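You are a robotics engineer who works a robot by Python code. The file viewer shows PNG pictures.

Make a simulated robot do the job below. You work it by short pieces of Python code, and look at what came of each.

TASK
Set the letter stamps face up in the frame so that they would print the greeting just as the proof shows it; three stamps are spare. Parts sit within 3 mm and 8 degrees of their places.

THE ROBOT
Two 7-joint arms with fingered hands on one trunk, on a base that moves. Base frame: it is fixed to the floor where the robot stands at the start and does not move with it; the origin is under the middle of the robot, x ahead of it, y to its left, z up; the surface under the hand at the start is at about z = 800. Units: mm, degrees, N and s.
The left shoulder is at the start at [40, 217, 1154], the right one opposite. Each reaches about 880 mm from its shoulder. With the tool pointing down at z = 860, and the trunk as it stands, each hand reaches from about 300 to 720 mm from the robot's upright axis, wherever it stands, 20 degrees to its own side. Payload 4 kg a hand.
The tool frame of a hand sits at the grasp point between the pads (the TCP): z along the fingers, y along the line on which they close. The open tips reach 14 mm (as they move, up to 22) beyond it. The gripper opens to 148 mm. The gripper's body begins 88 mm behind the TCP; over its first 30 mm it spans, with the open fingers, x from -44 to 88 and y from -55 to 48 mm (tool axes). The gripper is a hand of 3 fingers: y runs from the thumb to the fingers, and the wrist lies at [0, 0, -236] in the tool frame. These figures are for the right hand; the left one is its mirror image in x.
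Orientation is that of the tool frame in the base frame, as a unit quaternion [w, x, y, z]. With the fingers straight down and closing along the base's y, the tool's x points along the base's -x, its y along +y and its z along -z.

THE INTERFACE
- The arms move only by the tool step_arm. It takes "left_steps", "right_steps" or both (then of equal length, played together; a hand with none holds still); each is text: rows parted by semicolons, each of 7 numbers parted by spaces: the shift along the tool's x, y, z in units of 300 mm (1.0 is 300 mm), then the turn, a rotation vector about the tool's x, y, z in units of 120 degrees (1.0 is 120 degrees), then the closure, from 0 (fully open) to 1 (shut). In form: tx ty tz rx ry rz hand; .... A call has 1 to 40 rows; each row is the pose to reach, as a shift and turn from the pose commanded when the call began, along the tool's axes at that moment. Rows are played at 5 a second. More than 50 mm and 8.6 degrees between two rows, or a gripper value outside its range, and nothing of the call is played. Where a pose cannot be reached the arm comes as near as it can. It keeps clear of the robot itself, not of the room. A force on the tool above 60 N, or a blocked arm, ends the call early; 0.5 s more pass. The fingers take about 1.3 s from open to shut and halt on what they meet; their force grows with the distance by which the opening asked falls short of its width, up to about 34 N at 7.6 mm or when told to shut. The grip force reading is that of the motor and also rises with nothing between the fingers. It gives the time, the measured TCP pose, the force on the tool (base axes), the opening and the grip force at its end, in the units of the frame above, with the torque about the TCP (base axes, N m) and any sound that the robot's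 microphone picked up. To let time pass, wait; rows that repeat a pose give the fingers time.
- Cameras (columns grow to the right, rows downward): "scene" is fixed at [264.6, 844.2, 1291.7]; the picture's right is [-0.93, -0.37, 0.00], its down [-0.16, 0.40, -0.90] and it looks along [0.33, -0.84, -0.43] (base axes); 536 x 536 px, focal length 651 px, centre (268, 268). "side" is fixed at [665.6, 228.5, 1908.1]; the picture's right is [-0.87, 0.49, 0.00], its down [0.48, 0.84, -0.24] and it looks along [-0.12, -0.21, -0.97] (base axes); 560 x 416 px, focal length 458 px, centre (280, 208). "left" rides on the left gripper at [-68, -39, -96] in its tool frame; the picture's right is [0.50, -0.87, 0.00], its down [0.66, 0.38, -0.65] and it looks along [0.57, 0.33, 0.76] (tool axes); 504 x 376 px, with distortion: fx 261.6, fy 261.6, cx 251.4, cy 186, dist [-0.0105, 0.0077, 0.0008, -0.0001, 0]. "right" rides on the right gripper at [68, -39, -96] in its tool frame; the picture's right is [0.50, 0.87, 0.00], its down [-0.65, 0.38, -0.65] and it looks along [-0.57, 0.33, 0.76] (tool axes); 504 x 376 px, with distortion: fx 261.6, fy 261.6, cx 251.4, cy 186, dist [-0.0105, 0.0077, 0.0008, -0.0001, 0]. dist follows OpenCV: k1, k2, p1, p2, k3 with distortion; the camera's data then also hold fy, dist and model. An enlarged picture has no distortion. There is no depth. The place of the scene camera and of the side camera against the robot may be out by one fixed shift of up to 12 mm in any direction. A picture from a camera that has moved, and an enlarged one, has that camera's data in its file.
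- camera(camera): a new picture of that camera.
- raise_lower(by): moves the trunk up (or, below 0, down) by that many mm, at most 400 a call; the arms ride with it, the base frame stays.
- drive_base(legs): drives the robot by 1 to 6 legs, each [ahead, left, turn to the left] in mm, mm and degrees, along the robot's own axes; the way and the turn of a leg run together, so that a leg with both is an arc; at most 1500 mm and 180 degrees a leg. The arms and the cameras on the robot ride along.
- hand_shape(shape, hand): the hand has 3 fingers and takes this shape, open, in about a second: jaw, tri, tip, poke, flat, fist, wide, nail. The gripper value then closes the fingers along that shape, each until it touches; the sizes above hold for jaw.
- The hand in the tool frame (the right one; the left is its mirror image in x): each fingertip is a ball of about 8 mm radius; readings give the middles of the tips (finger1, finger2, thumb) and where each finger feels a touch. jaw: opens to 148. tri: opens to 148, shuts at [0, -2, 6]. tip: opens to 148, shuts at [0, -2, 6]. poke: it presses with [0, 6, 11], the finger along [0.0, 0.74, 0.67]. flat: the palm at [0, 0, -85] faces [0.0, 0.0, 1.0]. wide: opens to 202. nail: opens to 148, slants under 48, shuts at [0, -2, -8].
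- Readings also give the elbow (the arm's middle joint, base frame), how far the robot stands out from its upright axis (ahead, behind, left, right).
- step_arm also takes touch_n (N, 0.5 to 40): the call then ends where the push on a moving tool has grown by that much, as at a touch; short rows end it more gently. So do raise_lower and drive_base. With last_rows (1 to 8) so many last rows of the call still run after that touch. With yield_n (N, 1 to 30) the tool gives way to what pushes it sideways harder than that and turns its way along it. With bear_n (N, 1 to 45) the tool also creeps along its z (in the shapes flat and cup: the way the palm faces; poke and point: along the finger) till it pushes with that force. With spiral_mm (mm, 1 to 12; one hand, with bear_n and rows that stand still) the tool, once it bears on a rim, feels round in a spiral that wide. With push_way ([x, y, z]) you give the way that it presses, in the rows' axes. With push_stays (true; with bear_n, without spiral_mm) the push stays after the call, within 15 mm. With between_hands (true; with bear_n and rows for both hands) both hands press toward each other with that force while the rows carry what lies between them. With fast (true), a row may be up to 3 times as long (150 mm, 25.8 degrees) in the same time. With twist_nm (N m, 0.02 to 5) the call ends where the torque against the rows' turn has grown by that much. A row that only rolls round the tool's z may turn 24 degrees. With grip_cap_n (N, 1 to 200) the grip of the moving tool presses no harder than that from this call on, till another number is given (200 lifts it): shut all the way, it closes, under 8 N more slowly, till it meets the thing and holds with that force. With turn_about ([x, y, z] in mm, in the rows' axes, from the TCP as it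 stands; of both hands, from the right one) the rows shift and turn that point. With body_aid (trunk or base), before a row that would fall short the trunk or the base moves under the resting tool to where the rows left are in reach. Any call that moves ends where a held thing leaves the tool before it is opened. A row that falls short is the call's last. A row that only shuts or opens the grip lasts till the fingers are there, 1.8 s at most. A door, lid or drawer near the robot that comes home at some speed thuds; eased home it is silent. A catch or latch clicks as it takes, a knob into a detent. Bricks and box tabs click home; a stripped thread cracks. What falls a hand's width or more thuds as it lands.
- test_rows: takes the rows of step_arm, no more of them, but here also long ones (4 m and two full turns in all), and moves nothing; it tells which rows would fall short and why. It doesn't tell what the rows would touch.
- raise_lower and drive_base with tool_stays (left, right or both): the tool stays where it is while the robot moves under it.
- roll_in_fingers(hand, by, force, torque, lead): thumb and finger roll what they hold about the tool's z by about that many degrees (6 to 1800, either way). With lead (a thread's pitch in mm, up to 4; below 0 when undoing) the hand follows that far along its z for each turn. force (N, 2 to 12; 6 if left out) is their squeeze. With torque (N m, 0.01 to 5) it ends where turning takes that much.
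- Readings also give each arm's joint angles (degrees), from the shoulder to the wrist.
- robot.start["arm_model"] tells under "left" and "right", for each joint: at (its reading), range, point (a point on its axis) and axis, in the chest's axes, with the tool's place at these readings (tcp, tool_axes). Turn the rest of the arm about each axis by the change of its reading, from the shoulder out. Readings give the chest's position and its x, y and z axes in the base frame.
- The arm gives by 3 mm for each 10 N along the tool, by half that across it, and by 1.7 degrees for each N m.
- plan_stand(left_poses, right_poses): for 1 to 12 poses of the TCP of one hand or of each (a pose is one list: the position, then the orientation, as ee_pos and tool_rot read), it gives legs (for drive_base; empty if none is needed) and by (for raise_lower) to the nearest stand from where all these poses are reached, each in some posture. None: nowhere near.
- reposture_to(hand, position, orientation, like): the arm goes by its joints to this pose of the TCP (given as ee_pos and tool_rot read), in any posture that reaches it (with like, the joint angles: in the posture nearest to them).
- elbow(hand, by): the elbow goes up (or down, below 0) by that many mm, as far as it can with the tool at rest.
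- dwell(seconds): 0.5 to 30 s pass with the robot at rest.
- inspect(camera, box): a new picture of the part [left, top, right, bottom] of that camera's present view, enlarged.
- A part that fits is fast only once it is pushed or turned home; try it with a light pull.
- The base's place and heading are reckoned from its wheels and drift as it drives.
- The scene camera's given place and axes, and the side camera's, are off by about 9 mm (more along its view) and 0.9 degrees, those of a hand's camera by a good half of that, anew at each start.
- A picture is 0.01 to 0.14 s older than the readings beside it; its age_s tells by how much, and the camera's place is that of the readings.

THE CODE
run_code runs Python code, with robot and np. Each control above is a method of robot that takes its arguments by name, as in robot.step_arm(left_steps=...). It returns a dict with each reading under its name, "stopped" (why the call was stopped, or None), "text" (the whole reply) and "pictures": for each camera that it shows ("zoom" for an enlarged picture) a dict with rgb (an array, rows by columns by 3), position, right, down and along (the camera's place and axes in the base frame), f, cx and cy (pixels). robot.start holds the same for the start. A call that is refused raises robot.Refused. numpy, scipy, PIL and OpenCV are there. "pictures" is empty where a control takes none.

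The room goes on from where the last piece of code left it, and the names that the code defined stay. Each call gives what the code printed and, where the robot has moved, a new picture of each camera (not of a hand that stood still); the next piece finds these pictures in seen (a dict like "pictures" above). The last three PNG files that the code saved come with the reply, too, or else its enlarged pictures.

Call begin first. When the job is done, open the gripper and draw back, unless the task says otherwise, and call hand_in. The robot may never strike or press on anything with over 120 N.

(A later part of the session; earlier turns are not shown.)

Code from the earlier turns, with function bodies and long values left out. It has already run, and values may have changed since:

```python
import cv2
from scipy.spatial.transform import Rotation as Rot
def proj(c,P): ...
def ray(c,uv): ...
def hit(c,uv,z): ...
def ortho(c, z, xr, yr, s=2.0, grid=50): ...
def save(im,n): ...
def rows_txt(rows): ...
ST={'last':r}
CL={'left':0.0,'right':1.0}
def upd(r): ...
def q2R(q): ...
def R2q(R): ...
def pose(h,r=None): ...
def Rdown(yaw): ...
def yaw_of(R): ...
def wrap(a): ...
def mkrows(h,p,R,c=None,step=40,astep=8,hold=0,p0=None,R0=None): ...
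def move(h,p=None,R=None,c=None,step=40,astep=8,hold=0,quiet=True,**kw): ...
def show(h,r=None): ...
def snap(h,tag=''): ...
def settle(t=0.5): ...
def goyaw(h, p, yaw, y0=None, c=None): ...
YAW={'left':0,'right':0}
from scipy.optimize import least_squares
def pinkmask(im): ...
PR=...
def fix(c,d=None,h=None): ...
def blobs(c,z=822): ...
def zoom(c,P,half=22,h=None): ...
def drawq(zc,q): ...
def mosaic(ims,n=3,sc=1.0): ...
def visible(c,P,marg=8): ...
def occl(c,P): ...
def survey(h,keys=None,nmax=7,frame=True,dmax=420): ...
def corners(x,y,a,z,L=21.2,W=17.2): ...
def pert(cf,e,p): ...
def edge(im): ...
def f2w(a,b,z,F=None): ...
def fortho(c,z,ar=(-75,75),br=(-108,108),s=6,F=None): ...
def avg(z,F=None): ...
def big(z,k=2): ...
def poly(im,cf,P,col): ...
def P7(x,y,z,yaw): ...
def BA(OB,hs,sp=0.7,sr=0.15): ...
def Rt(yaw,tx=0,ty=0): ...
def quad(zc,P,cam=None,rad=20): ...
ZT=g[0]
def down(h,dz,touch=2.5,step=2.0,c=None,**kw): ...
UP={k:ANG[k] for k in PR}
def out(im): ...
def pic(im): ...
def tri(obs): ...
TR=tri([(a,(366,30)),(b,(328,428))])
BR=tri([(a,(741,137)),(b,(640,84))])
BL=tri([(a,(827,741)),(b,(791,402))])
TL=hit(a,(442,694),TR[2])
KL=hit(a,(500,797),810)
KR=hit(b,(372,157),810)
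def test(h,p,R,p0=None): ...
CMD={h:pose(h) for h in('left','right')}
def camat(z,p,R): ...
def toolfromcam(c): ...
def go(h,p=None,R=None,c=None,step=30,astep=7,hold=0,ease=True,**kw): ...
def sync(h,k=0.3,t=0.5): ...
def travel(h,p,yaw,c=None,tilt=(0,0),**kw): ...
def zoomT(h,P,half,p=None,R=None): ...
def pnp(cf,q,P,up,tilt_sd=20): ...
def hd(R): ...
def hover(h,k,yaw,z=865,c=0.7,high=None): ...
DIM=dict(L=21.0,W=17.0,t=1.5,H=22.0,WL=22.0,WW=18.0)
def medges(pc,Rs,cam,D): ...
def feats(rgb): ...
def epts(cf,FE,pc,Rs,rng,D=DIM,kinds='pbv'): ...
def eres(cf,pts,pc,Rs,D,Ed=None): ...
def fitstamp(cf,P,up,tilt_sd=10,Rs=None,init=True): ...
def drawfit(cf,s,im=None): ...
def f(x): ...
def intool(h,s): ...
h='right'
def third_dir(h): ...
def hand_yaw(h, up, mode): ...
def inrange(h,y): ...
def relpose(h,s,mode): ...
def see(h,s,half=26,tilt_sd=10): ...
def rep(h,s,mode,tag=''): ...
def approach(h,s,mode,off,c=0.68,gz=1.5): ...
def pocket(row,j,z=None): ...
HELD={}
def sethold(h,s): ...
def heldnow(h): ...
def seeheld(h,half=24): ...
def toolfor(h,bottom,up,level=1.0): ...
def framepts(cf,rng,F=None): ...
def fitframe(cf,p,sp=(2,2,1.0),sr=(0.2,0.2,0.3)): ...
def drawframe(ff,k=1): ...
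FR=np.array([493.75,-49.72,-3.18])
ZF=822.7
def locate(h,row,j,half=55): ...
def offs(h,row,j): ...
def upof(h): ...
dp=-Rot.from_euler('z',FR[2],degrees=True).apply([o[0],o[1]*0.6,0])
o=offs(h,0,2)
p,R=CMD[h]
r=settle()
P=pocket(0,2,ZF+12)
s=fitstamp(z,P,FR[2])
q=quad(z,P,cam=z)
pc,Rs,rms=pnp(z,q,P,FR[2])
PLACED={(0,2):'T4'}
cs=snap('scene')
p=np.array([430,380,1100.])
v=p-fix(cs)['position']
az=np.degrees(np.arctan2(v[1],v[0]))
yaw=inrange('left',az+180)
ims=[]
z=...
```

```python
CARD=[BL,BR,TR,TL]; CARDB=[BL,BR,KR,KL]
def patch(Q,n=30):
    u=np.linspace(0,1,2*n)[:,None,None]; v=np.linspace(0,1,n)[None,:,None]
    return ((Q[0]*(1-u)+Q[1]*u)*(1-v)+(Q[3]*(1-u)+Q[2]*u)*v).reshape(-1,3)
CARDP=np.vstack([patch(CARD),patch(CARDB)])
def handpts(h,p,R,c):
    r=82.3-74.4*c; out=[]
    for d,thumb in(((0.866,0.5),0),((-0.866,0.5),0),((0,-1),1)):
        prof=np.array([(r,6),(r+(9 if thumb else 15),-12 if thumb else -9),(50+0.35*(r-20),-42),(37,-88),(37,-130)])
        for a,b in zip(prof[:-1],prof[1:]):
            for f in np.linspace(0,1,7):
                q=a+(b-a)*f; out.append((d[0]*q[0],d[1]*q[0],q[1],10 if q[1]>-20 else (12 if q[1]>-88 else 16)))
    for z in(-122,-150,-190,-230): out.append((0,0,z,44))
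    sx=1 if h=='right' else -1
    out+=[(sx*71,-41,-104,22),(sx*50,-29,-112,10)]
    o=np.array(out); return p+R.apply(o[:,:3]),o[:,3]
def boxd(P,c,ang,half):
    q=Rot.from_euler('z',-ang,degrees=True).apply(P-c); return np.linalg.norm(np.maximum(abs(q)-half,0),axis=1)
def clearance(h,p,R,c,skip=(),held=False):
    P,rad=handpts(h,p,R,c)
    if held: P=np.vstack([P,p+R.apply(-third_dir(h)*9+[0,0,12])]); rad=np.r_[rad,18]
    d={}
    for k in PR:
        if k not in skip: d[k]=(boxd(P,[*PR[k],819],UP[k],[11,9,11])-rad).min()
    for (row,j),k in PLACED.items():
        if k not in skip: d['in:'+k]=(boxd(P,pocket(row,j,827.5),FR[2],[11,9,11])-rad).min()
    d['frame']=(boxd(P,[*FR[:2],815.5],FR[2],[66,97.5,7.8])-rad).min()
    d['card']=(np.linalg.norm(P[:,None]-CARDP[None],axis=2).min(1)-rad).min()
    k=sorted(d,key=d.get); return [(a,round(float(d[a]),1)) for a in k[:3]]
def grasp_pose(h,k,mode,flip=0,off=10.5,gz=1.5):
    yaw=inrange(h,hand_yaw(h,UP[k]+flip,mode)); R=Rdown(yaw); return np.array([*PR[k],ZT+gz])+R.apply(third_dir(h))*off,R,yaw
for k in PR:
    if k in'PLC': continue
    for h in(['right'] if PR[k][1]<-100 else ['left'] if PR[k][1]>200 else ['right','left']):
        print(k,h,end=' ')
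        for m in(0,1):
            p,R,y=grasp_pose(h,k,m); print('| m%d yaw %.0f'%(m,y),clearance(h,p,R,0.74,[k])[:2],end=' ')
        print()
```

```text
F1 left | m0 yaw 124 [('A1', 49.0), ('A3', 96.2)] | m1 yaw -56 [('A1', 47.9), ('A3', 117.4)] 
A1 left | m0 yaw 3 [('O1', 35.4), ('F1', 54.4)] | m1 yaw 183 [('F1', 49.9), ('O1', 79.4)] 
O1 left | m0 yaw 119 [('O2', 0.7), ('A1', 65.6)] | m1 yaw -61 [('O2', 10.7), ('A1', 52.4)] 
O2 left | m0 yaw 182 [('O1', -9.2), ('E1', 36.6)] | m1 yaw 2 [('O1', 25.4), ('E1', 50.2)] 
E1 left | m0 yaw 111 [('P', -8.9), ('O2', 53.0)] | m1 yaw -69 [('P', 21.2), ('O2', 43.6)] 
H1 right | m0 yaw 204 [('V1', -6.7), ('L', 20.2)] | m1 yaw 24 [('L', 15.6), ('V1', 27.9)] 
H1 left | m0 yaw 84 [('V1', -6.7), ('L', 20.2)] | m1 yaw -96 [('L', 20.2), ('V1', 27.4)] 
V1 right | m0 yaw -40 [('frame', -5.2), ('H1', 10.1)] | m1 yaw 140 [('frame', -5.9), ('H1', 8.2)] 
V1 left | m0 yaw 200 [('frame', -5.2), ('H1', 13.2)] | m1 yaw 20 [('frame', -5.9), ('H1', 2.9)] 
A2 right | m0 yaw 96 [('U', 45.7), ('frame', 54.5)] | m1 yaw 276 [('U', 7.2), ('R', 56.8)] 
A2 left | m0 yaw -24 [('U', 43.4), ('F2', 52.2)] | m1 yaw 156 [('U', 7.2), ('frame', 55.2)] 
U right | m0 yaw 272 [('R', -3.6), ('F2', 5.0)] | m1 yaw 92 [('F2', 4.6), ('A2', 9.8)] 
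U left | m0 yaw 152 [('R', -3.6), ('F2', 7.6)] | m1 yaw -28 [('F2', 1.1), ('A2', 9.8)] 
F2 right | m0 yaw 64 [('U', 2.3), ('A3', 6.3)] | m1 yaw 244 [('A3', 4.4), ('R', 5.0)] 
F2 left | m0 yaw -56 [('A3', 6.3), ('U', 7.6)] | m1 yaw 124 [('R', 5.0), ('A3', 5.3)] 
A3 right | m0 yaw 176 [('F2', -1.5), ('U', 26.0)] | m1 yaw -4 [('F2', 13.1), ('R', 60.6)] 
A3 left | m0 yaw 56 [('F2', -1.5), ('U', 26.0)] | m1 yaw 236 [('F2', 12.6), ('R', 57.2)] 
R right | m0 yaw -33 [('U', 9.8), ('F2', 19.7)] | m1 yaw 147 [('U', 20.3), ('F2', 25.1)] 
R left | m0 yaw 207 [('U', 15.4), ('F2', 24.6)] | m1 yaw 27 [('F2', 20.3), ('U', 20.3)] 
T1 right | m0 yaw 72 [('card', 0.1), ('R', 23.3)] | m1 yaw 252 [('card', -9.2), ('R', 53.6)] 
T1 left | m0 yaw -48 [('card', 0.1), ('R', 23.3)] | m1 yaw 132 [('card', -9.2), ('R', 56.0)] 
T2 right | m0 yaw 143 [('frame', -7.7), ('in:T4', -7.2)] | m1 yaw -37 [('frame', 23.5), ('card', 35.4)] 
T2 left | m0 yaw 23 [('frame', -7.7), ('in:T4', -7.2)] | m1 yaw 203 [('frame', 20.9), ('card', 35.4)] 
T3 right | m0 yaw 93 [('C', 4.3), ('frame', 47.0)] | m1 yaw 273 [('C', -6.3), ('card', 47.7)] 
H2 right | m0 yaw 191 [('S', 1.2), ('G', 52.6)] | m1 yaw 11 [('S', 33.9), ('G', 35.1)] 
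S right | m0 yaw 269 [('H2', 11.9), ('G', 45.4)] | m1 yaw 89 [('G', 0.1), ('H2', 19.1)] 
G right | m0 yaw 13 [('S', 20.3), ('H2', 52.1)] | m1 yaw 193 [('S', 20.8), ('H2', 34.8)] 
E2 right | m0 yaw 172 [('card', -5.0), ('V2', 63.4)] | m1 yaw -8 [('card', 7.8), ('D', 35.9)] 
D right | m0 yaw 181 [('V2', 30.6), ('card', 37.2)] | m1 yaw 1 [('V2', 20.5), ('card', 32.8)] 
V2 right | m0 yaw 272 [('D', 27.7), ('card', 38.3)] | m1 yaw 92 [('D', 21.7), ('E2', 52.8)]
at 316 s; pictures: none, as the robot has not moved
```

```python
def feats(rgb):
    im=cv2.GaussianBlur(rgb.astype(np.float32),(0,0),0.8)+2; R,G,B=im[...,0],im[...,1],im[...,2]
    pink=((R/G>1.12)&(B/G>0.74)&(B/G<1.08)&(R/B>1.17)&(R>45))
    wood=((R/G>1.03)&(R/B>1.22)&~pink).astype(np.float32); teal=((R/G<0.68)&(B/G>0.8)).astype(np.float32)
    return im,pink.astype(np.float32),wood,teal
def refit(cf,s0,kinds='p',sz=0.15,st=0.4):
    """update a known pose from some edges only, holding its height and tilt near the old ones"""
    FE=feats(cf['rgb']); x=np.zeros(6); p0,R0=s0['p'],s0['R']
    for rng in(1.6,0.6,0.3):
        Rc=Rot.from_rotvec(np.radians(x[3:]))*R0; pts=epts(cf,FE,p0+x[:3],Rc,rng,DIM,kinds)
        if len(pts)<20: return None
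        Ed=medges(p0+x[:3],Rc,cf,DIM)
        f=lambda x:np.r_[eres(cf,pts,p0+x[:3],Rot.from_rotvec(np.radians(x[3:]))*R0,DIM,Ed)/0.5,x[3:5]/st*3,x[2]/sz*3]
        x=least_squares(f,x,loss='soft_l1',x_scale='jac',max_nfev=20).x; s=least_squares(f,x,loss='cauchy',x_scale='jac',max_nfev=15); x=s.x
    e=s.fun[:len(pts)]*.5
    return dict(p=p0+x[:3],R=Rot.from_rotvec(np.radians(x[3:]))*R0,med=float(np.median(abs(e))),n={k:int(sum((p[3]==k) and abs(v)<1.5 for p,v in zip(pts,e))) for k in'pbv'})
def pathcheck(h,p1,yaw1,c,skip=(),held=False,need=12):
    p0=CMD[h][0]; y0=YAW[h]; n=int(max(np.linalg.norm(np.array(p1)-p0)/15,abs(yaw1-y0)/10,1))+1; worst=('',1e9)
    for f in np.linspace(0,1,n):
        cl=clearance(h,p0+(np.array(p1)-p0)*f,Rdown(y0+(yaw1-y0)*f),min(c,CL[h]),skip,held)[0]
        if cl[1]<worst[1]: worst=cl
    return worst
def fly(h,p1,yaw1,c=None,held=False,skip=()):
    c=CL[h] if c is None else c; p1=np.array(p1,float)
    w=pathcheck(h,p1,yaw1,c,skip,held)
    if w[1]<15:
        p0=CMD[h][0]; zh=985
        print('over the top because of',w)
        travel(h,[p0[0],p0[1],max(zh,p0[2])],YAW[h]); travel(h,[p1[0],p1[1],max(zh,p1[2])],yaw1,c=c)
    return travel(h,p1,yaw1,c=c)
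IMS=[]; GRIP=dict(c=0.84,cap=8); MODE={}; INHAND={}
def pick(h,k,mode,flip=0,c=0.73,gz=1.5,off=10.5,zhi=895,yaw=None,cg=None):
    UP[k]=wrap(UP[k]+flip); pg,R,y=grasp_pose(h,k,mode,0,off,gz); yaw=y if yaw is None else yaw
    print('pick',k,h,'yaw %.0f'%yaw,clearance(h,pg,R,c,[k]))
    fly(h,[pg[0],pg[1],zhi],yaw,c=c); travel(h,pg+[0,0,28],yaw,step=15)
    s=dict(p=np.array([*PR[k],ZT]),R=Rot.from_euler('z',UP[k],degrees=True))
    for it in range(2):
        s,im=see(h,s,tilt_sd=0.5)
        if s is None or s['med']>0.5 or s['n']['p']<50: IMS.append(im); raise RuntimeError('stamp not seen well')
        if it==0: print(' seen at',(s['p']-[*PR[k],ZT]).round(1),'%.1f'%wrap(hd(s['R'])-UP[k]))
        yaw+=wrap(hand_yaw(h,hd(s['R']),mode)-yaw); R=Rdown(yaw); pg=s['p']+R.apply(third_dir(h))*off+[0,0,gz]; YAW[h]=yaw
        if it==0:
            go(h,pg+[0,0,21],R,hold=1); r=go(h,pg+[0,0,1],R,step=4,touch_n=3)
            if r['stopped']: raise RuntimeError('touch on the way down')
        else: go(h,pg,R)
        settle()
    s,im=see(h,s,tilt_sd=0.5); rep(h,s,mode,' open')
    go(h,c=cg or GRIP['c'],grip_cap_n=GRIP['cap']); r=settle(2.0); print(' width',r[h+'_gripper_width'],'force',r[h+'_grip_force'],r.get(h+'_touch'))
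    s,im=see(h,s); rep(h,s,mode,' closed'); sethold(h,s); MODE[h]=mode
    go(h,CMD[h][0]+[0,0,12],step=4); settle(); s,im=seeheld(h); rep(h,s,mode,' lifted'); IMS.append(im)
    if relpose(h,s,mode)[2]>5: raise RuntimeError('stamp not lifted')
    INHAND[h]=k; PR.pop(k); p=CMD[h][0]; go(h,[p[0],p[1],zhi],step=15); sync(h)
    s,im=seeheld(h); rep(h,s,mode,' high')
def flush():
    if IMS: pic(mosaic(IMS[-9:],3)); IMS.clear()
try:
    pick('right','S',1,flip=180); show('right')
    s=heldnow('right'); z=zoomT('right',s['p'],20); im=fortho(z,s['p'][2]+1.0,(-12,12),(-12,12),15,F=[s['p'][0],s['p'][1],hd(s['R'])]); IMS.append(im); IMS.append((im/2+im[::-1,::-1]/2).astype(np.uint8))
finally: flush()
```

```text
pick S right yaw 269 [('H2', 11.5), ('G', 45.3), ('T3', 126.2)]
 seen at [1.3 1.4 1.9] -0.2
 open along/across/depth/yaw/tiltA/tiltX [ 9.47  0.25  1.32 -0.25  0.19  0.12] med 0.10 {'p': 95, 'b': 24, 'v': 48}
 width 24.4 force 1.0 [[14.9, 5.3, 5.4], None, [2.8, -14.1, 5.7]]
 closed along/across/depth/yaw/tiltA/tiltX [ 8.81 -0.44  1.08  1.8  -1.04  0.  ] med 0.15 {'p': 92, 'b': 24, 'v': 34}
 lifted along/across/depth/yaw/tiltA/tiltX [ 8.5  -0.8   1.28  1.36 -1.48 -1.98] med 0.12 {'p': 96, 'b': 24, 'v': 35}
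 high along/across/depth/yaw/tiltA/tiltX [ 8.41 -0.24  1.6  -0.31 -1.87  1.4 ] med 0.06 {'p': 82, 'b': 24, 'v': 38}
right p [ 446.2 -424.9  893.9] yaw -90.8 z [-0. -0. -1.] F [1.1, 0.2, 0.1] w 23.7 gf 0.7 J [117.5, 65.9, -130.3, 102.8, -107.8, 87.0, -172.5]
at 339 s; pictures: scene, right, side, v0014.png
```

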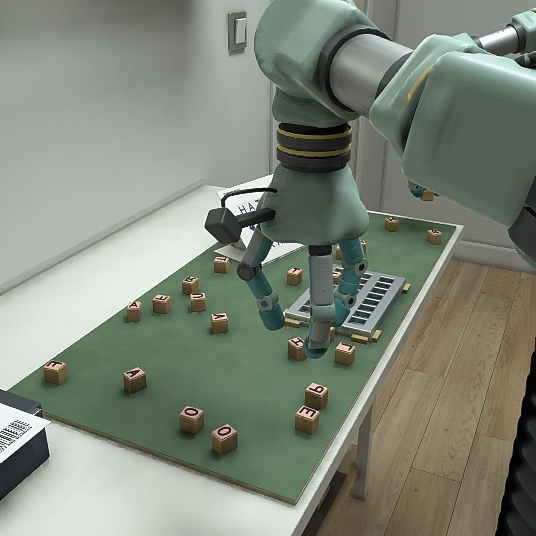

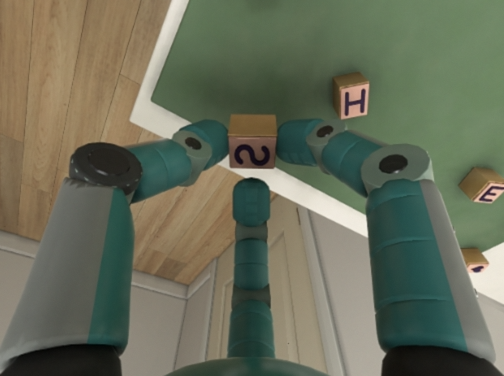

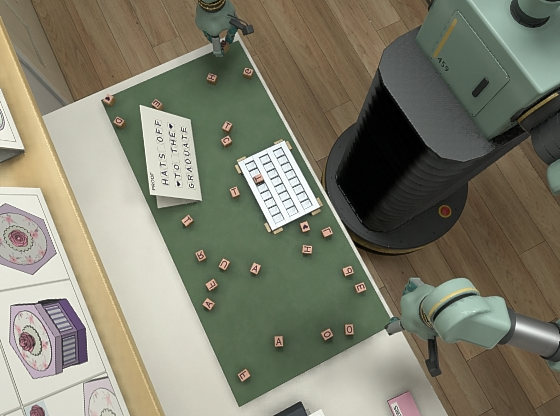

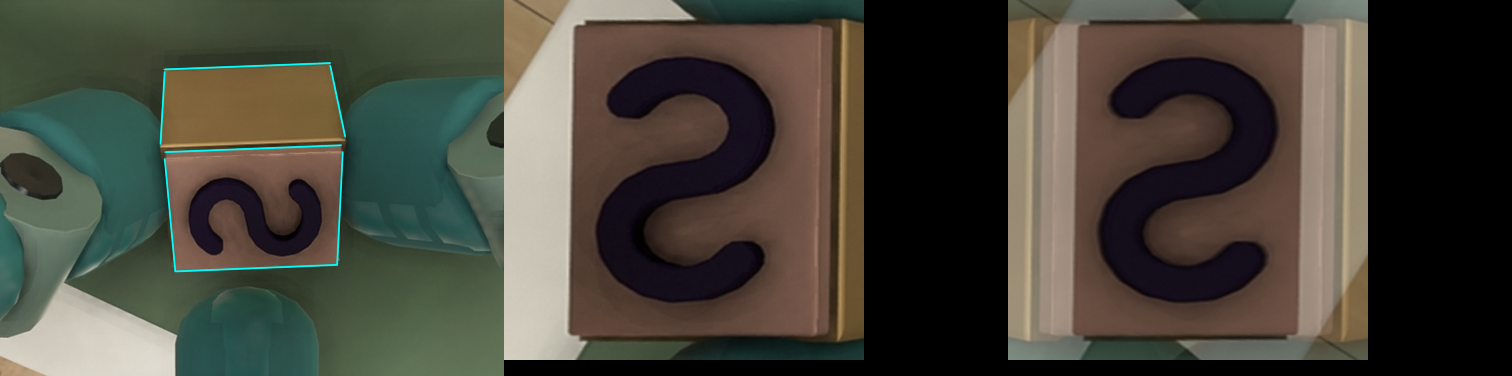

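```python
h='right'; p=CMD[h][0]
go(h,[p[0],p[1],ZT+1.5+5],step=8); settle(); s,im=seeheld(h); rep(h,s,1,'low')
go(h,c=0.866,grip_cap_n=6)
for i in range(6):
    r=settle(1.0); s,im=seeheld(h); rep(h,s,1,'t%d w%.1f f%.1f'%(i,r[h+'_gripper_width'],r[h+'_grip_force']))
IMS.append(im); flush(); print(r[h+'_fingertips'],r.get(h+'_touch'))
```

```text
low along/across/depth/yaw/tiltA/tiltX [ 8.47 -0.52  1.55 -0.13 -1.89  0.64] med 0.11 {'p': 94, 'b': 24, 'v': 37}
t0 w22.2 f6.5 along/across/depth/yaw/tiltA/tiltX [ 7.15 -1.04  0.91 -2.37 -0.92 -0.58] med 0.11 {'p': 91, 'b': 24, 'v': 30}
t1 w22.3 f5.8 along/across/depth/yaw/tiltA/tiltX [ 7.49 -0.92  0.87 -0.82 -1.02  0.06] med 0.11 {'p': 91, 'b': 24, 'v': 30}
t2 w22.3 f6.0 along/across/depth/yaw/tiltA/tiltX [ 7.5  -0.94  0.86 -1.04 -1.02 -0.12] med 0.10 {'p': 91, 'b': 24, 'v': 30}
t3 w22.3 f6.3 along/across/depth/yaw/tiltA/tiltX [ 7.5  -0.94  0.86 -1.05 -1.02 -0.13] med 0.11 {'p': 91, 'b': 24, 'v': 30}
t4 w21.7 f6.0 along/across/depth/yaw/tiltA/tiltX [ 8.39 -1.16  1.35  3.62 -1.87 -1.72] med 0.12 {'p': 89, 'b': 24, 'v': 30}
t5 w22.7 f6.3 along/across/depth/yaw/tiltA/tiltX [ 8.28 -0.89  0.86  3.27 -1.52  0.43] med 0.14 {'p': 85, 'b': 24, 'v': 30}
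[[17.6, 9.4, 4.8], [-9.2, 5.9, 2.9], [0.0, -17.8, 6.2]] [[15.3, 5.0, 4.3], None, [3.4, -13.0, 5.1]]
at 349 s; pictures: scene, right, side, v0015.png
```

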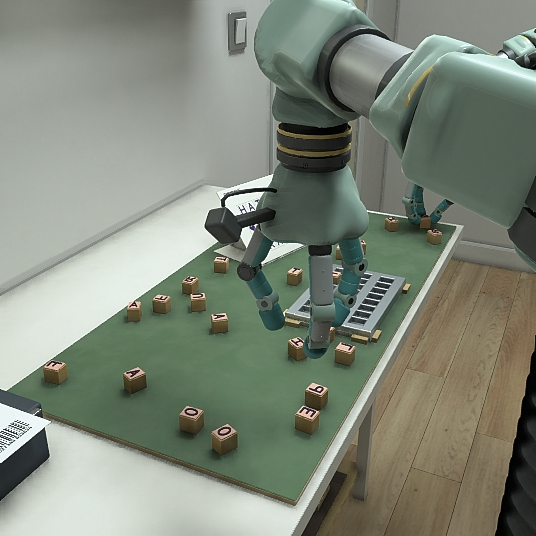

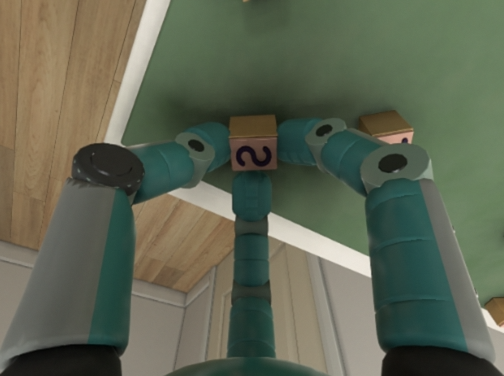

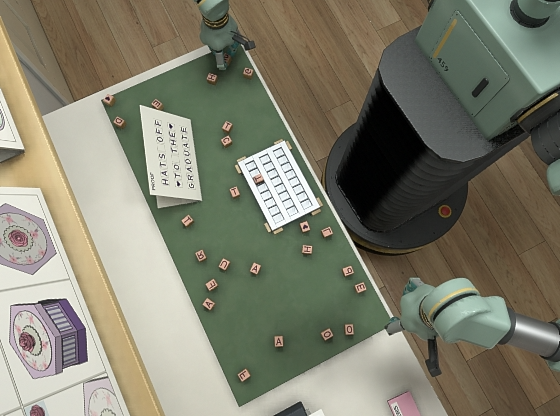

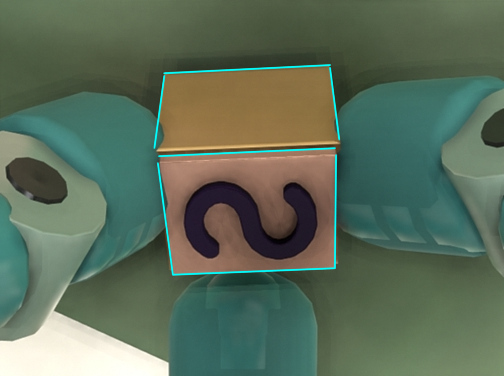

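```python
def watch(h,n,dt=1.0):
    for i in range(n):
        r=settle(dt); s,im=seeheld(h); print('w%.1f f%.1f'%(r[h+'_gripper_width'],r[h+'_grip_force']),relpose(h,s,MODE[h]).round(1),r[h+'_fingertips'],[t is not None for t in r.get(h+'_touch',[])])
    return im
im=watch(h,10)
print('cap 12'); go(h,c=0.866,grip_cap_n=12); im=watch(h,10); IMS.append(im); flush()
```

```text
w22.7 f6.2 [ 7.9 -1.   0.8  1.8 -1.3  0.4] [[16.9, 11.3, 4.4], [-9.2, 5.9, 2.9], [0.0, -17.8, 6.2]] [True, False, True]
w22.7 f5.7 [ 7.9 -1.   0.8  1.8 -1.3  0.4] [[16.9, 11.3, 4.4], [-9.2, 5.9, 2.9], [0.0, -17.8, 6.2]] [True, False, True]
w22.7 f5.6 [ 7.9 -1.   0.8  1.9 -1.3  0.5] [[16.9, 11.3, 4.4], [-9.2, 5.9, 2.9], [0.0, -17.8, 6.2]] [True, False, True]
w22.1 f5.8 [ 7.6 -1.1  1.1  0.4 -1.4 -0.8] [[16.7, 10.6, 6.2], [-9.2, 5.9, 2.9], [0.0, -17.8, 6.2]] [True, False, True]
w22.1 f5.5 [ 7.7 -1.2  1.1  0.2 -1.4 -1. ] [[16.7, 10.6, 6.2], [-9.2, 5.9, 2.9], [0.0, -17.8, 6.2]] [True, False, True]
w22.1 f6.2 [ 7.7 -1.2  1.1  0.2 -1.4 -1. ] [[16.7, 10.6, 6.2], [-9.2, 5.9, 2.9], [0.0, -17.8, 6.2]] [True, False, True]
w21.7 f6.0 [ 7.3 -0.9  1.  -1.9 -1.1 -0.5] [[16.4, 11.5, 5.9], [-9.2, 5.9, 2.9], [0.0, -17.8, 6.2]] [True, False, True]
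w21.7 f6.6 [ 7.2 -0.9  1.  -1.9 -1.1 -0.6] [[16.4, 11.5, 5.9], [-9.2, 5.9, 2.9], [0.0, -17.8, 6.2]] [True, False, True]
w21.9 f5.7 [ 7.4 -0.9  1.  -1.5 -1.2 -0.6] [[16.4, 11.5, 5.9], [-9.2, 5.9, 2.9], [0.0, -17.8, 6.2]] [True, False, True]
w21.9 f6.3 [ 7.4 -0.9  1.  -1.5 -1.2 -0.5] [[16.4, 11.5, 5.9], [-9.2, 5.9, 2.9], [0.0, -17.8, 6.2]] [True, False, True]
cap 12
w21.6 f11.2 [ 7.9 -0.3  0.9  0.1 -0.1  0.4] [[15.6, 9.9, 5.5], [-7.0, 4.8, 0.1], [0.0, -17.8, 6.2]] [True, True, True]
w21.6 f8.7 [ 8.1 -0.1  0.9  0.4 -0.2  1. ] [[15.6, 9.9, 5.5], [-7.8, 4.8, 0.9], [0.2, -19.6, 6.4]] [True, True, True]
w21.3 f6.7 [ 8.  -0.1  1.1 -0.1 -0.9  1.4] [[15.6, 9.9, 5.5], [-9.4, 5.4, 2.1], [0.2, -19.6, 6.4]] [True, False, True]
w21.7 f7.9 [ 8.  -0.7  0.9  0.8  0.2  0.2] [[16.9, 9.9, 5.7], [-8.8, 5.9, 0.5], [-0.4, -17.9, 6.1]] [True, False, True]
w22.1 f10.2 [ 7.7 -0.9  0.9 -0.2 -0.6 -1. ] [[17.8, 11.1, 5.7], [-7.6, 5.0, 2.3], [0.3, -18.1, 4.9]] [True, False, True]
w21.4 f7.1 [ 7.9 -0.4  1.   0.1 -0.4  0.9] [[15.7, 9.6, 4.3], [-7.6, 5.0, 2.3], [0.4, -18.5, 5.6]] [True, False, True]
w20.9 f5.3 [ 7.9 -0.6  1.1  0.3 -0.6  0.6] [[17.3, 10.4, 5.4], [-9.2, 5.0, 1.8], [0.4, -18.5, 5.6]] [True, False, True]
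w21.8 f9.3 [ 8.  -0.5  0.8 -0.2  1.4  0.4] [[16.3, 10.9, 5.5], [-6.6, 4.3, 0.2], [0.4, -18.5, 5.6]] [True, True, True]
w21.5 f7.7 [ 8.  -0.7  1.   0.1  1.4  0.1] [[15.4, 9.8, 5.6], [-6.6, 4.3, 0.2], [0.4, -18.5, 5.6]] [True, True, True]
w21.9 f7.8 [ 8.  -0.7  1.  -0.2  0.1  0.1] [[17.3, 9.9, 5.0], [-10.0, 6.2, 2.8], [0.4, -18.5, 5.6]] [True, False, True]
at 370 s; pictures: scene, side, v0016.png
```

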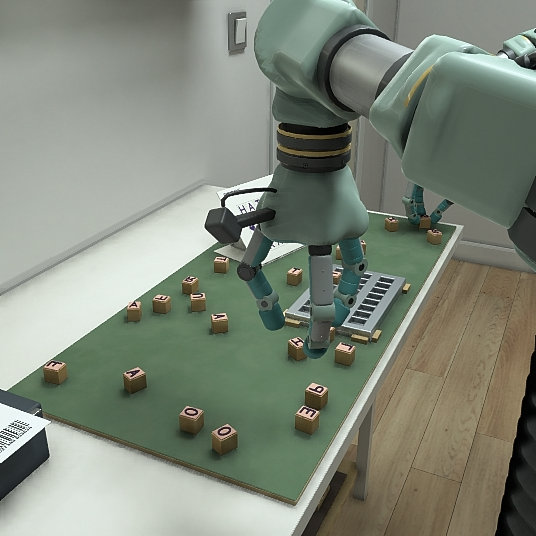

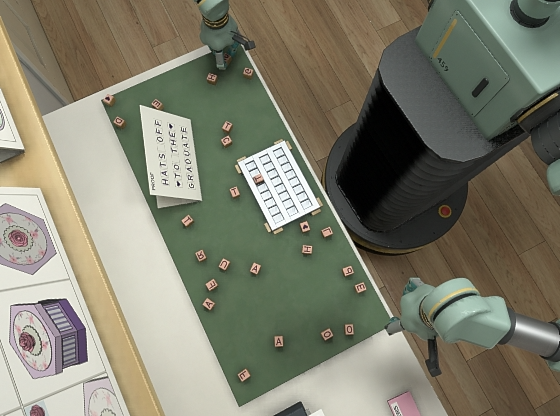

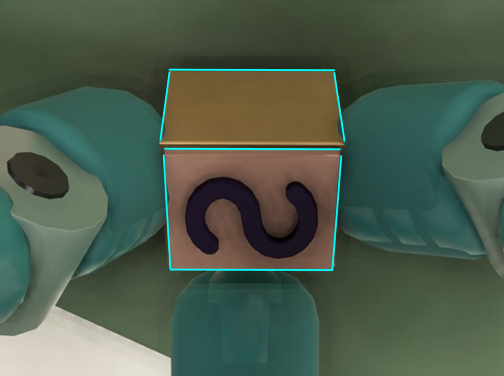

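```python
GRIP=dict(c=0.866,cap=12)
def avgheld(h,n=2):
    ts=[];Rs=[]
    for i in range(n):
        if i: settle()
        s,im=seeheld(h); ts.append(HELD[h][0]); Rs.append(HELD[h][1])
    HELD[h]=(np.mean(ts,0),Rot.concatenate(Rs).mean()); return s,im
def lowlook(h,blend=0.5,**kw):
    s0=heldnow(h); z=zoomT(h,s0['p']-[0,0,6],24); s=refit(z,s0,**kw)
    if s is None: return None,z['rgb'],None
    d=s['p']-s0['p']; dr=(s['R']*s0['R'].inv()).as_rotvec()
    sethold(h,dict(p=s0['p']+blend*d,R=Rot.from_rotvec(blend*dr)*s0['R'])); return s,drawfit(z,s),np.r_[d,np.degrees(dr)]
def seated(h,row,j):
    P=pocket(row,j,ZF+15.6); z=zoomT(h,P,22); s0=dict(p=P,R=Rot.from_euler('z',FR[2],degrees=True)); s=refit(z,s0,'p',sz=3,st=5)
    if s is None: return None,z['rgb']
    o=np.r_[Rot.from_euler('z',-FR[2],degrees=True).apply(s['p']-pocket(row,j)),wrap(hd(s['R'])-FR[2]),s['R'].apply([0,0,1])[:2]*57.3]
    return o,drawfit(z,s)
def align(h,row,j):
    mode=MODE[h]; assert (row,j) not in PLACED
    for d in(1,2): assert (row,j+(d if mode else -d)) not in PLACED
    p,R=toolfor(h,pocket(row,j,ZF+38),FR[2],0); yaw=inrange(h,yaw_of(R))
    fly(h,[p[0],p[1],max(895,p[2])],yaw,held=True)
    s,im=avgheld(h); rep(h,s,mode,' carried')
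    p,R=toolfor(h,pocket(row,j,ZF+19),FR[2]); go(h,p,R,step=10); settle()
    ff=locate(h,row,j); print(' frame',ff['x'].round(2),ff['n'],round(ff['med'],2))
    p,R=toolfor(h,pocket(row,j,ZF+19),FR[2]); go(h,p,R)
    p,R=toolfor(h,pocket(row,j,ZF+4),FR[2]); r=go(h,p,R,step=4,touch_n=3)
    if r['stopped']: raise RuntimeError('touch above the rim')
    for it in range(3):
        settle(); s,im,d=lowlook(h); ff=locate(h,row,j); o=offs(h,row,j); print(' low',d if d is None else d.round(1),ff['n'],'off',o.round(2))
        p,R=toolfor(h,pocket(row,j,ZF+4),FR[2]); go(h,p,R)
        if abs(o[:2]).max()<0.45 and abs(o[3])<1.2: break
    IMS.append(drawframe(ff))
def insert(h,row,j,depth=4.5,touch=2.5):
    p,R=toolfor(h,pocket(row,j,ZF-depth),FR[2]); r=go(h,p,R,step=1.5,touch_n=touch); st=r['stopped']; r=settle()
    s,im,d=lowlook(h,0,sz=2,st=6); zb=offs(h,row,j)[2]; IMS.append(im)
    print(' in: bottom %.1f'%zb,'touch' if st else '',r[h+'_mean force'],'slip',d if d is None else d.round(1))
    if d is None or zb+max(d[2]-0.8,0)>-1.6 or abs(d[3:5]).max()>5: raise RuntimeError('not in the pocket')
def release(h,row,j,c=0.785):
    go(h,c=c,hold=2); r=settle(); print(' open',r[h+'_mean force'],r.get(h+'_touch'))
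    go(h,CMD[h][0]+[0,0,26],step=5); settle(); k=INHAND.pop(h); PLACED[row,j]=k
    try: locate(h,row,j)
    except RuntimeError as e: print(e)
    o,im=seated(h,row,j); IMS.append(im); print(' seated',k,o if o is None else o.round(1))
    p=CMD[h][0]; go(h,[p[0],p[1],895],Rdown(YAW[h]),step=15)
    if o is None or abs(o[2]-15.6)>1.8 or abs(o[4:]).max()>4: raise RuntimeError('check the seat')
def place(h,row,j,depth=4.5):
    align(h,row,j); insert(h,row,j,depth); release(h,row,j)
try:
    p=CMD[h][0]; go(h,[p[0],p[1],895],step=15); sync(h)
    place('right',0,3)
finally: flush()
```

```text
carried along/across/depth/yaw/tiltA/tiltX [ 7.97 -0.41  0.77 -1.1   2.99  0.24] med 0.08 {'p': 64, 'b': 18, 'v': 31}
 frame [-0.24  0.66  0.8  -0.1  -0.    0.14] {'r': 17, 'e': 20} 0.03
 low [-0.3  0.3 -0.7  0.9 -0.1 -0.1] {'r': 29, 'e': 19} off [ 0.23 -0.28  3.68  0.02 -0.02 -0.43]
 in: bottom -0.1 touch [-1.09, -1.67, 1.81] slip [-0.5  0.   0.1  1.3 -0.8  0.8]
Traceback (most recent call last):
  File "code48", line 52, in <module>
    place('right',0,3)
    ~~~~~^^^^^^^^^^^^^
  File "code48", line 49, in place
    align(h,row,j); insert(h,row,j,depth); release(h,row,j)
                    ~~~~~~^^^^^^^^^^^^^^^
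  File "code48", line 39, in insert
    if d is None or zb+max(d[2]-0.8,0)>-1.6 or abs(d[3:5]).max()>5: raise RuntimeError('not in the pocket')
                                                                    ^^^^^^^^^^^^^^^^^^^^^^^^^^^^^^^^^^^^^^^
RuntimeError: not in the pocket
at 391 s; pictures: scene, right, side, v0017.png
```

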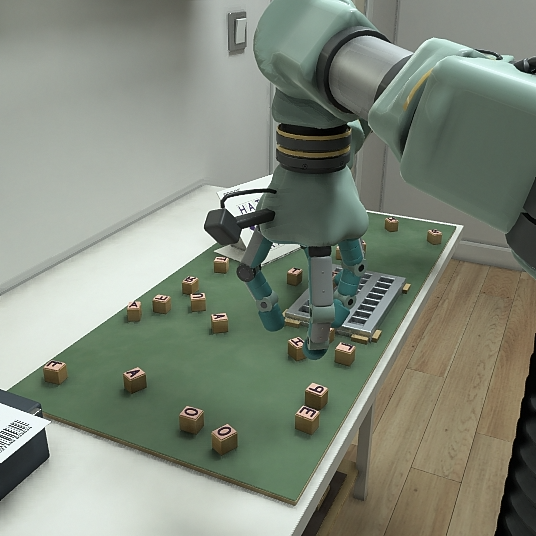

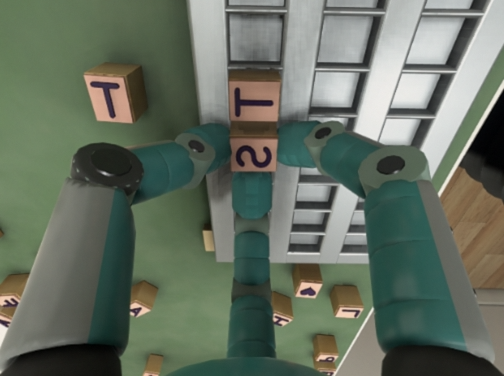

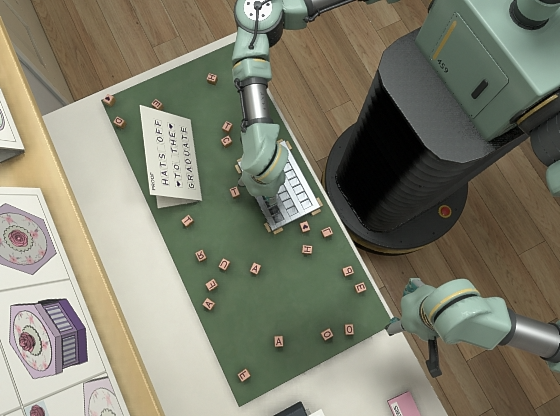

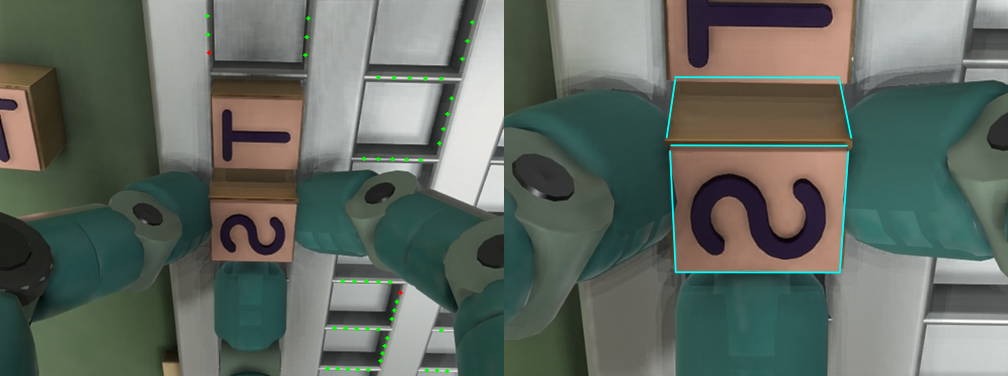

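```python
ff=locate(h,0,3); print(ff['x'].round(2),ff['n']); s,im,d=lowlook(h,1.0,sz=2,st=6); print(d.round(2),offs(h,0,3).round(2)); rep(h,s,1)
go(h,CMD[h][0]+[0,0,16],step=4); settle(); ff=locate(h,0,3); print(ff['x'].round(2),ff['n'])
for i in range(3):
    s,im=seeheld(h); rep(h,s,1); print(offs(h,0,3).round(2)); settle()
z=zoomT(h,s['p']-[0,0,6],22); cf=big(z); im=drawfit(cf,s)
for pt in s['pts']: cv2.circle(im,tuple(int(v*2) for v in pt[1]),2,(255,0,0),-1)
pic(im)
```

```text
[ 0.09  0.77 -0.02 -0.14  0.03 -0.35] {'r': 29, 'e': 21}
[-0.51  0.02  0.1   1.31 -0.65  0.94] [-0.31  1.25  0.    0.59 -0.63 -1.24]
 along/across/depth/yaw/tiltA/tiltX [ 7.89 -0.97  1.05 -0.16  4.75 -0.03] med 0.08 {'p': 78, 'b': 0, 'v': 0}
[-0.16  0.31  0.44 -0.13 -0.    0.06] {'r': 17, 'e': 21}
 along/across/depth/yaw/tiltA/tiltX [ 8.15 -0.5   1.04 -0.66  3.9   0.45] med 0.16 {'p': 75, 'b': 19, 'v': 32}
[-0.19  0.95 16.48  0.15 -0.11 -0.35]
 along/across/depth/yaw/tiltA/tiltX [ 8.13 -0.64  0.98 -1.24  5.23  0.52] med 0.34 {'p': 74, 'b': 5, 'v': 31}
[-0.36  1.48 16.55 -0.41 -0.09 -1.68]
 along/across/depth/yaw/tiltA/tiltX [ 8.04 -0.7   1.02 -1.12  4.32  0.32] med 0.14 {'p': 75, 'b': 11, 'v': 31}
[-0.33  1.22 16.5  -0.3  -0.25 -0.77]
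at 395 s; pictures: scene, right, side, v0018.png
```

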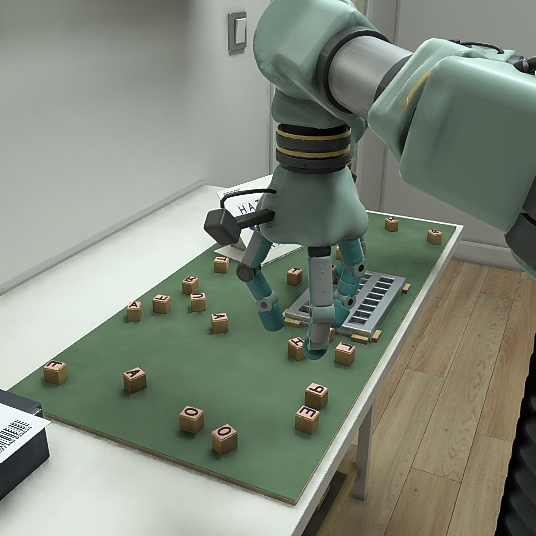

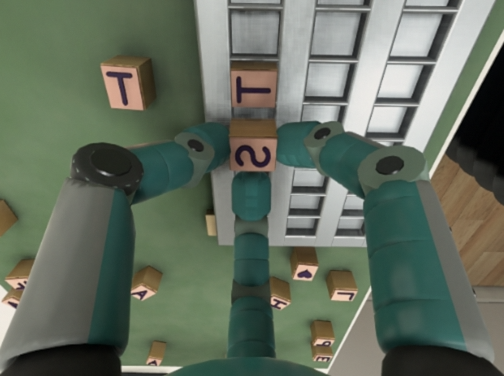

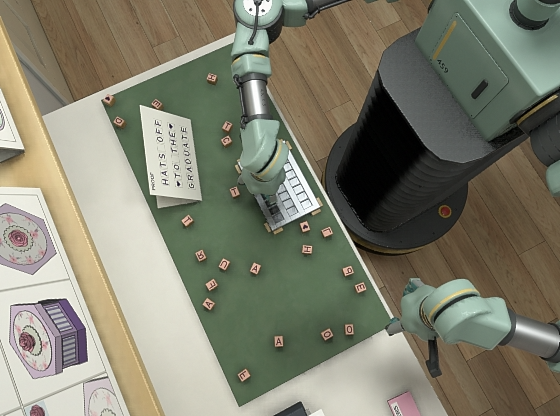

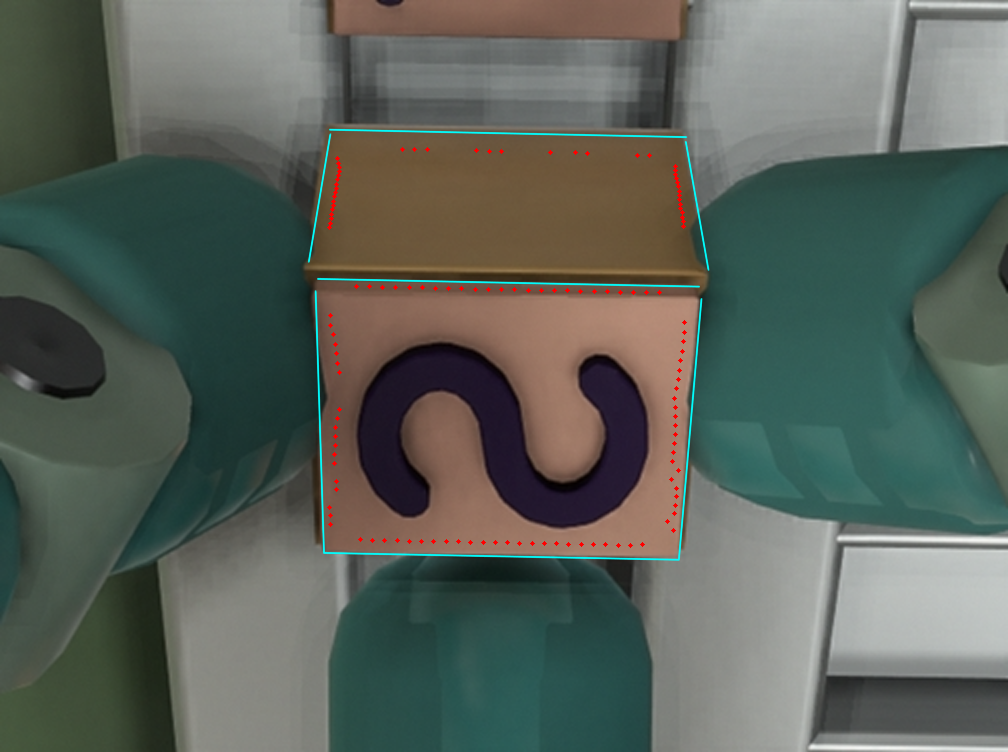

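```python
def feats(rgb):
    im=cv2.GaussianBlur(rgb.astype(np.float32),(0,0),0.8)+2; R,G,B=im[...,0],im[...,1],im[...,2]
    pink=((R/G>1.12)&(B/G>0.74)&(B/G<1.08)&(R/B>1.17)&(R>45)).astype(np.uint8)
    po=cv2.morphologyEx(pink,cv2.MORPH_OPEN,np.ones((6,6),np.uint8))>0
    wood=((R/G>1.03)&(R/B>1.22)&~po).astype(np.float32); teal=((R/G<0.68)&(B/G>0.8)).astype(np.float32)
    return im,pink.astype(np.float32),wood,teal
def lower(h,row,j):
    p,R=toolfor(h,pocket(row,j,ZF+19),FR[2]); go(h,p,R,step=10); settle()
    ff=locate(h,row,j); print(' frame',ff['x'].round(2),ff['n'],round(ff['med'],2))
    p,R=toolfor(h,pocket(row,j,ZF+19),FR[2]); go(h,p,R)
    p,R=toolfor(h,pocket(row,j,ZF+3.5),FR[2]); r=go(h,p,R,step=4,touch_n=3)
    if r['stopped']: raise RuntimeError('touch above the rim')
def align(h,row,j):
    mode=MODE[h]; assert (row,j) not in PLACED
    for d in(1,2): assert (row,j+(d if mode else -d)) not in PLACED
    p,R=toolfor(h,pocket(row,j,ZF+38),FR[2],0); yaw=inrange(h,yaw_of(R))
    fly(h,[p[0],p[1],max(895,p[2])],yaw,held=True)
    s,im=avgheld(h); rep(h,s,mode,' carried'); lower(h,row,j)
def insert(h,row,j,depth=4.5,touch=3.0):
    tries=0; n=0
    for it in range(14):
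        settle(); s,im,d=lowlook(h,0.7,sz=1,st=3); ff=locate(h,row,j); o=offs(h,row,j); n+=1
        print(' low',d if d is None else d.round(1),ff['n'],'off',o.round(2))
        if d is None: IMS.append(im); raise RuntimeError('stamp not seen')
        tol=0.4 if n<4 else 0.55
        if abs(o[:2]).max()>tol or abs(o[3])>1.3 or abs(o[4:]).max()>2:
            p,R=toolfor(h,pocket(row,j,ZF+3),FR[2]); go(h,p,R); continue
        p,R=CMD[h]; dp=Rot.from_euler('z',FR[2],degrees=True).apply([-0.6*o[0],-0.6*o[1],-depth-o[2]])
        r=go(h,p+dp,R,step=1.5,touch_n=touch); st=r['stopped']; r=settle(); ff=locate(h,row,j)
        s,im,d=lowlook(h,0.7,sz=1,st=4); o=offs(h,row,j)
        print(' in:',o.round(1),'touch' if st else '',r[h+'_mean force'],'slip',d if d is None else d.round(1))
        if d is not None and o[2]<-1.8 and abs(o[4:]).max()<5: IMS.append(drawframe(ff)); IMS.append(im); return
        tries+=1; n=0; IMS.append(im)
        if tries>=3 or d is None: break
        go(h,CMD[h][0]+[0,0,3-o[2]],step=2)
    raise RuntimeError('not in the pocket')
try:
    s,im=avgheld(h); rep(h,s,1); lower(h,0,3); insert(h,0,3); release(h,0,3)
finally: flush()
```

```text
along/across/depth/yaw/tiltA/tiltX [ 7.93 -0.88  0.81 -1.35  4.73  0.  ] med 0.32 {'p': 71, 'b': 9, 'v': 29}
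 frame [ 0.17 -0.31  0.02 -0.13 -0.03  0.26] {'r': 17, 'e': 22} 0.04
 low [-0.2  0.2 -0.6  0.7 -1.5  0. ] {'r': 29, 'e': 22} off [-0.29  0.16  2.73 -0.26 -0.99 -0.59]
 in: [ 0.   0.4 -4.8 -0.1 -0.3 -1.6]  [-0.02, -0.11, -0.2] slip [ 0.4 -0.2 -0.2  1.3  1.   0.3]
 open [-0.11, -0.09, -0.19] None
 seated S [-0.1 -1.5 18.5 -1.8 -4.2  3.5]
Traceback (most recent call last):
  File "code50", line 39, in <module>
    s,im=avgheld(h); rep(h,s,1); lower(h,0,3); insert(h,0,3); release(h,0,3)
                                                              ~~~~~~~^^^^^^^
  File "code48", line 47, in release
    if o is None or abs(o[2]-15.6)>1.8 or abs(o[4:]).max()>4: raise RuntimeError('check the seat')
                                                              ^^^^^^^^^^^^^^^^^^^^^^^^^^^^^^^^^^^^
RuntimeError: check the seat
at 409 s; pictures: scene, right, side, v0019.png
```

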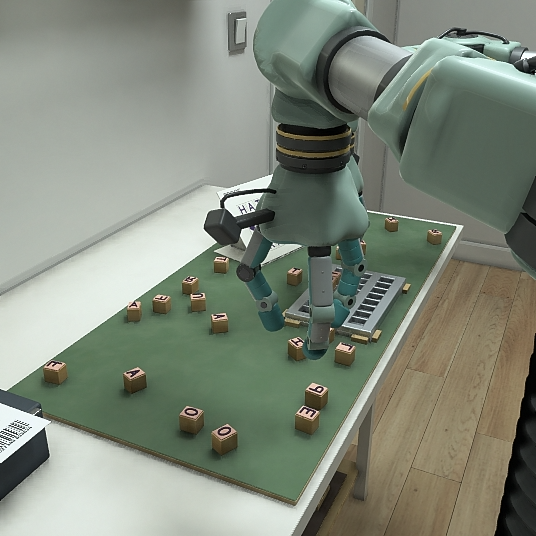

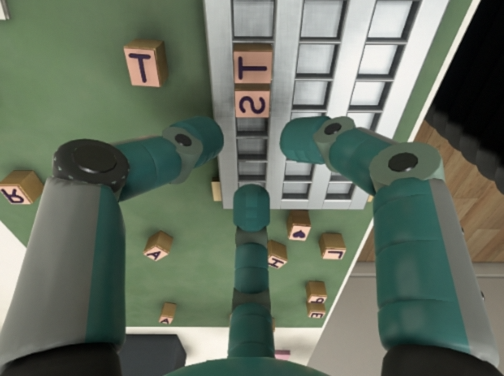

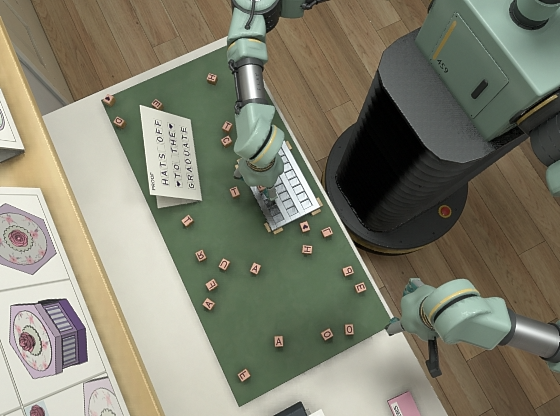

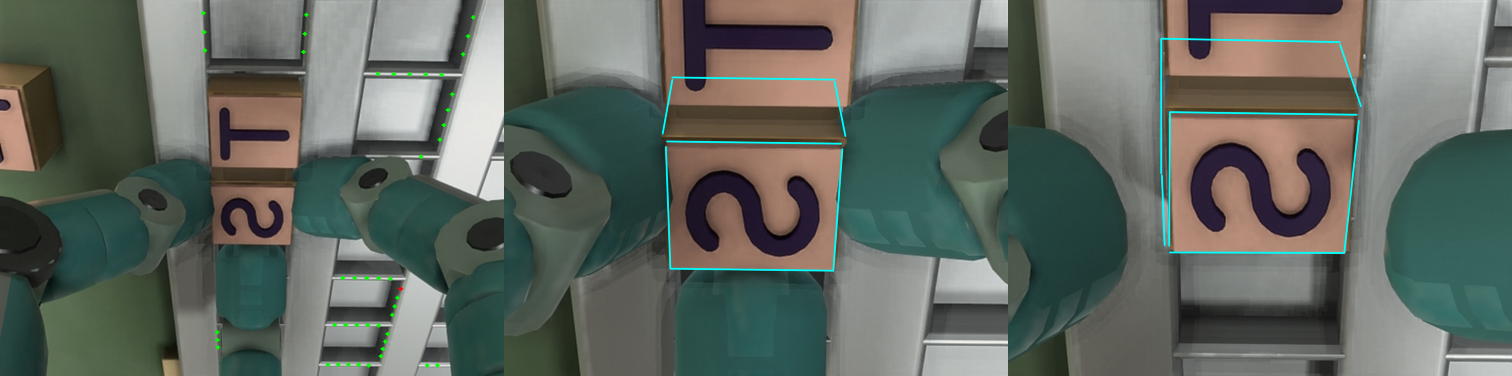

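```python
def seated(h,row,j,half=20):
    P=pocket(row,j,ZF+15.6); z=zoomT(h,P,half); q=quad(z,P,cam=z,rad=12)
    if q is None: return None,z['rgb']
    pc,Rs,rms=pnp(z,q,P,FR[2])
    o=np.r_[Rot.from_euler('z',-FR[2],degrees=True).apply(pc-pocket(row,j)),wrap(hd(Rs)-FR[2]),Rs.apply([0,0,1])[:2]*57.3,rms]
    return o,drawq(z,q)
locate(h,0,3)
for j in(2,3): o,im=seated(h,0,j); print(j,o); IMS.append(im)
travel(h,[440,-110,900],-10,c=0.5); locate(h,0,3)
for j in(2,3): o,im=seated(h,0,j); print(j,o); IMS.append(im)
flush()
```

```text
2 [-0.19 -0.43 15.55  0.36  0.75  0.23  0.02]
3 [-0.12 -0.16 15.58  0.44  0.58  0.59  0.08]
2 None
3 None
at 412 s; pictures: scene, right, side, v0020.png
```

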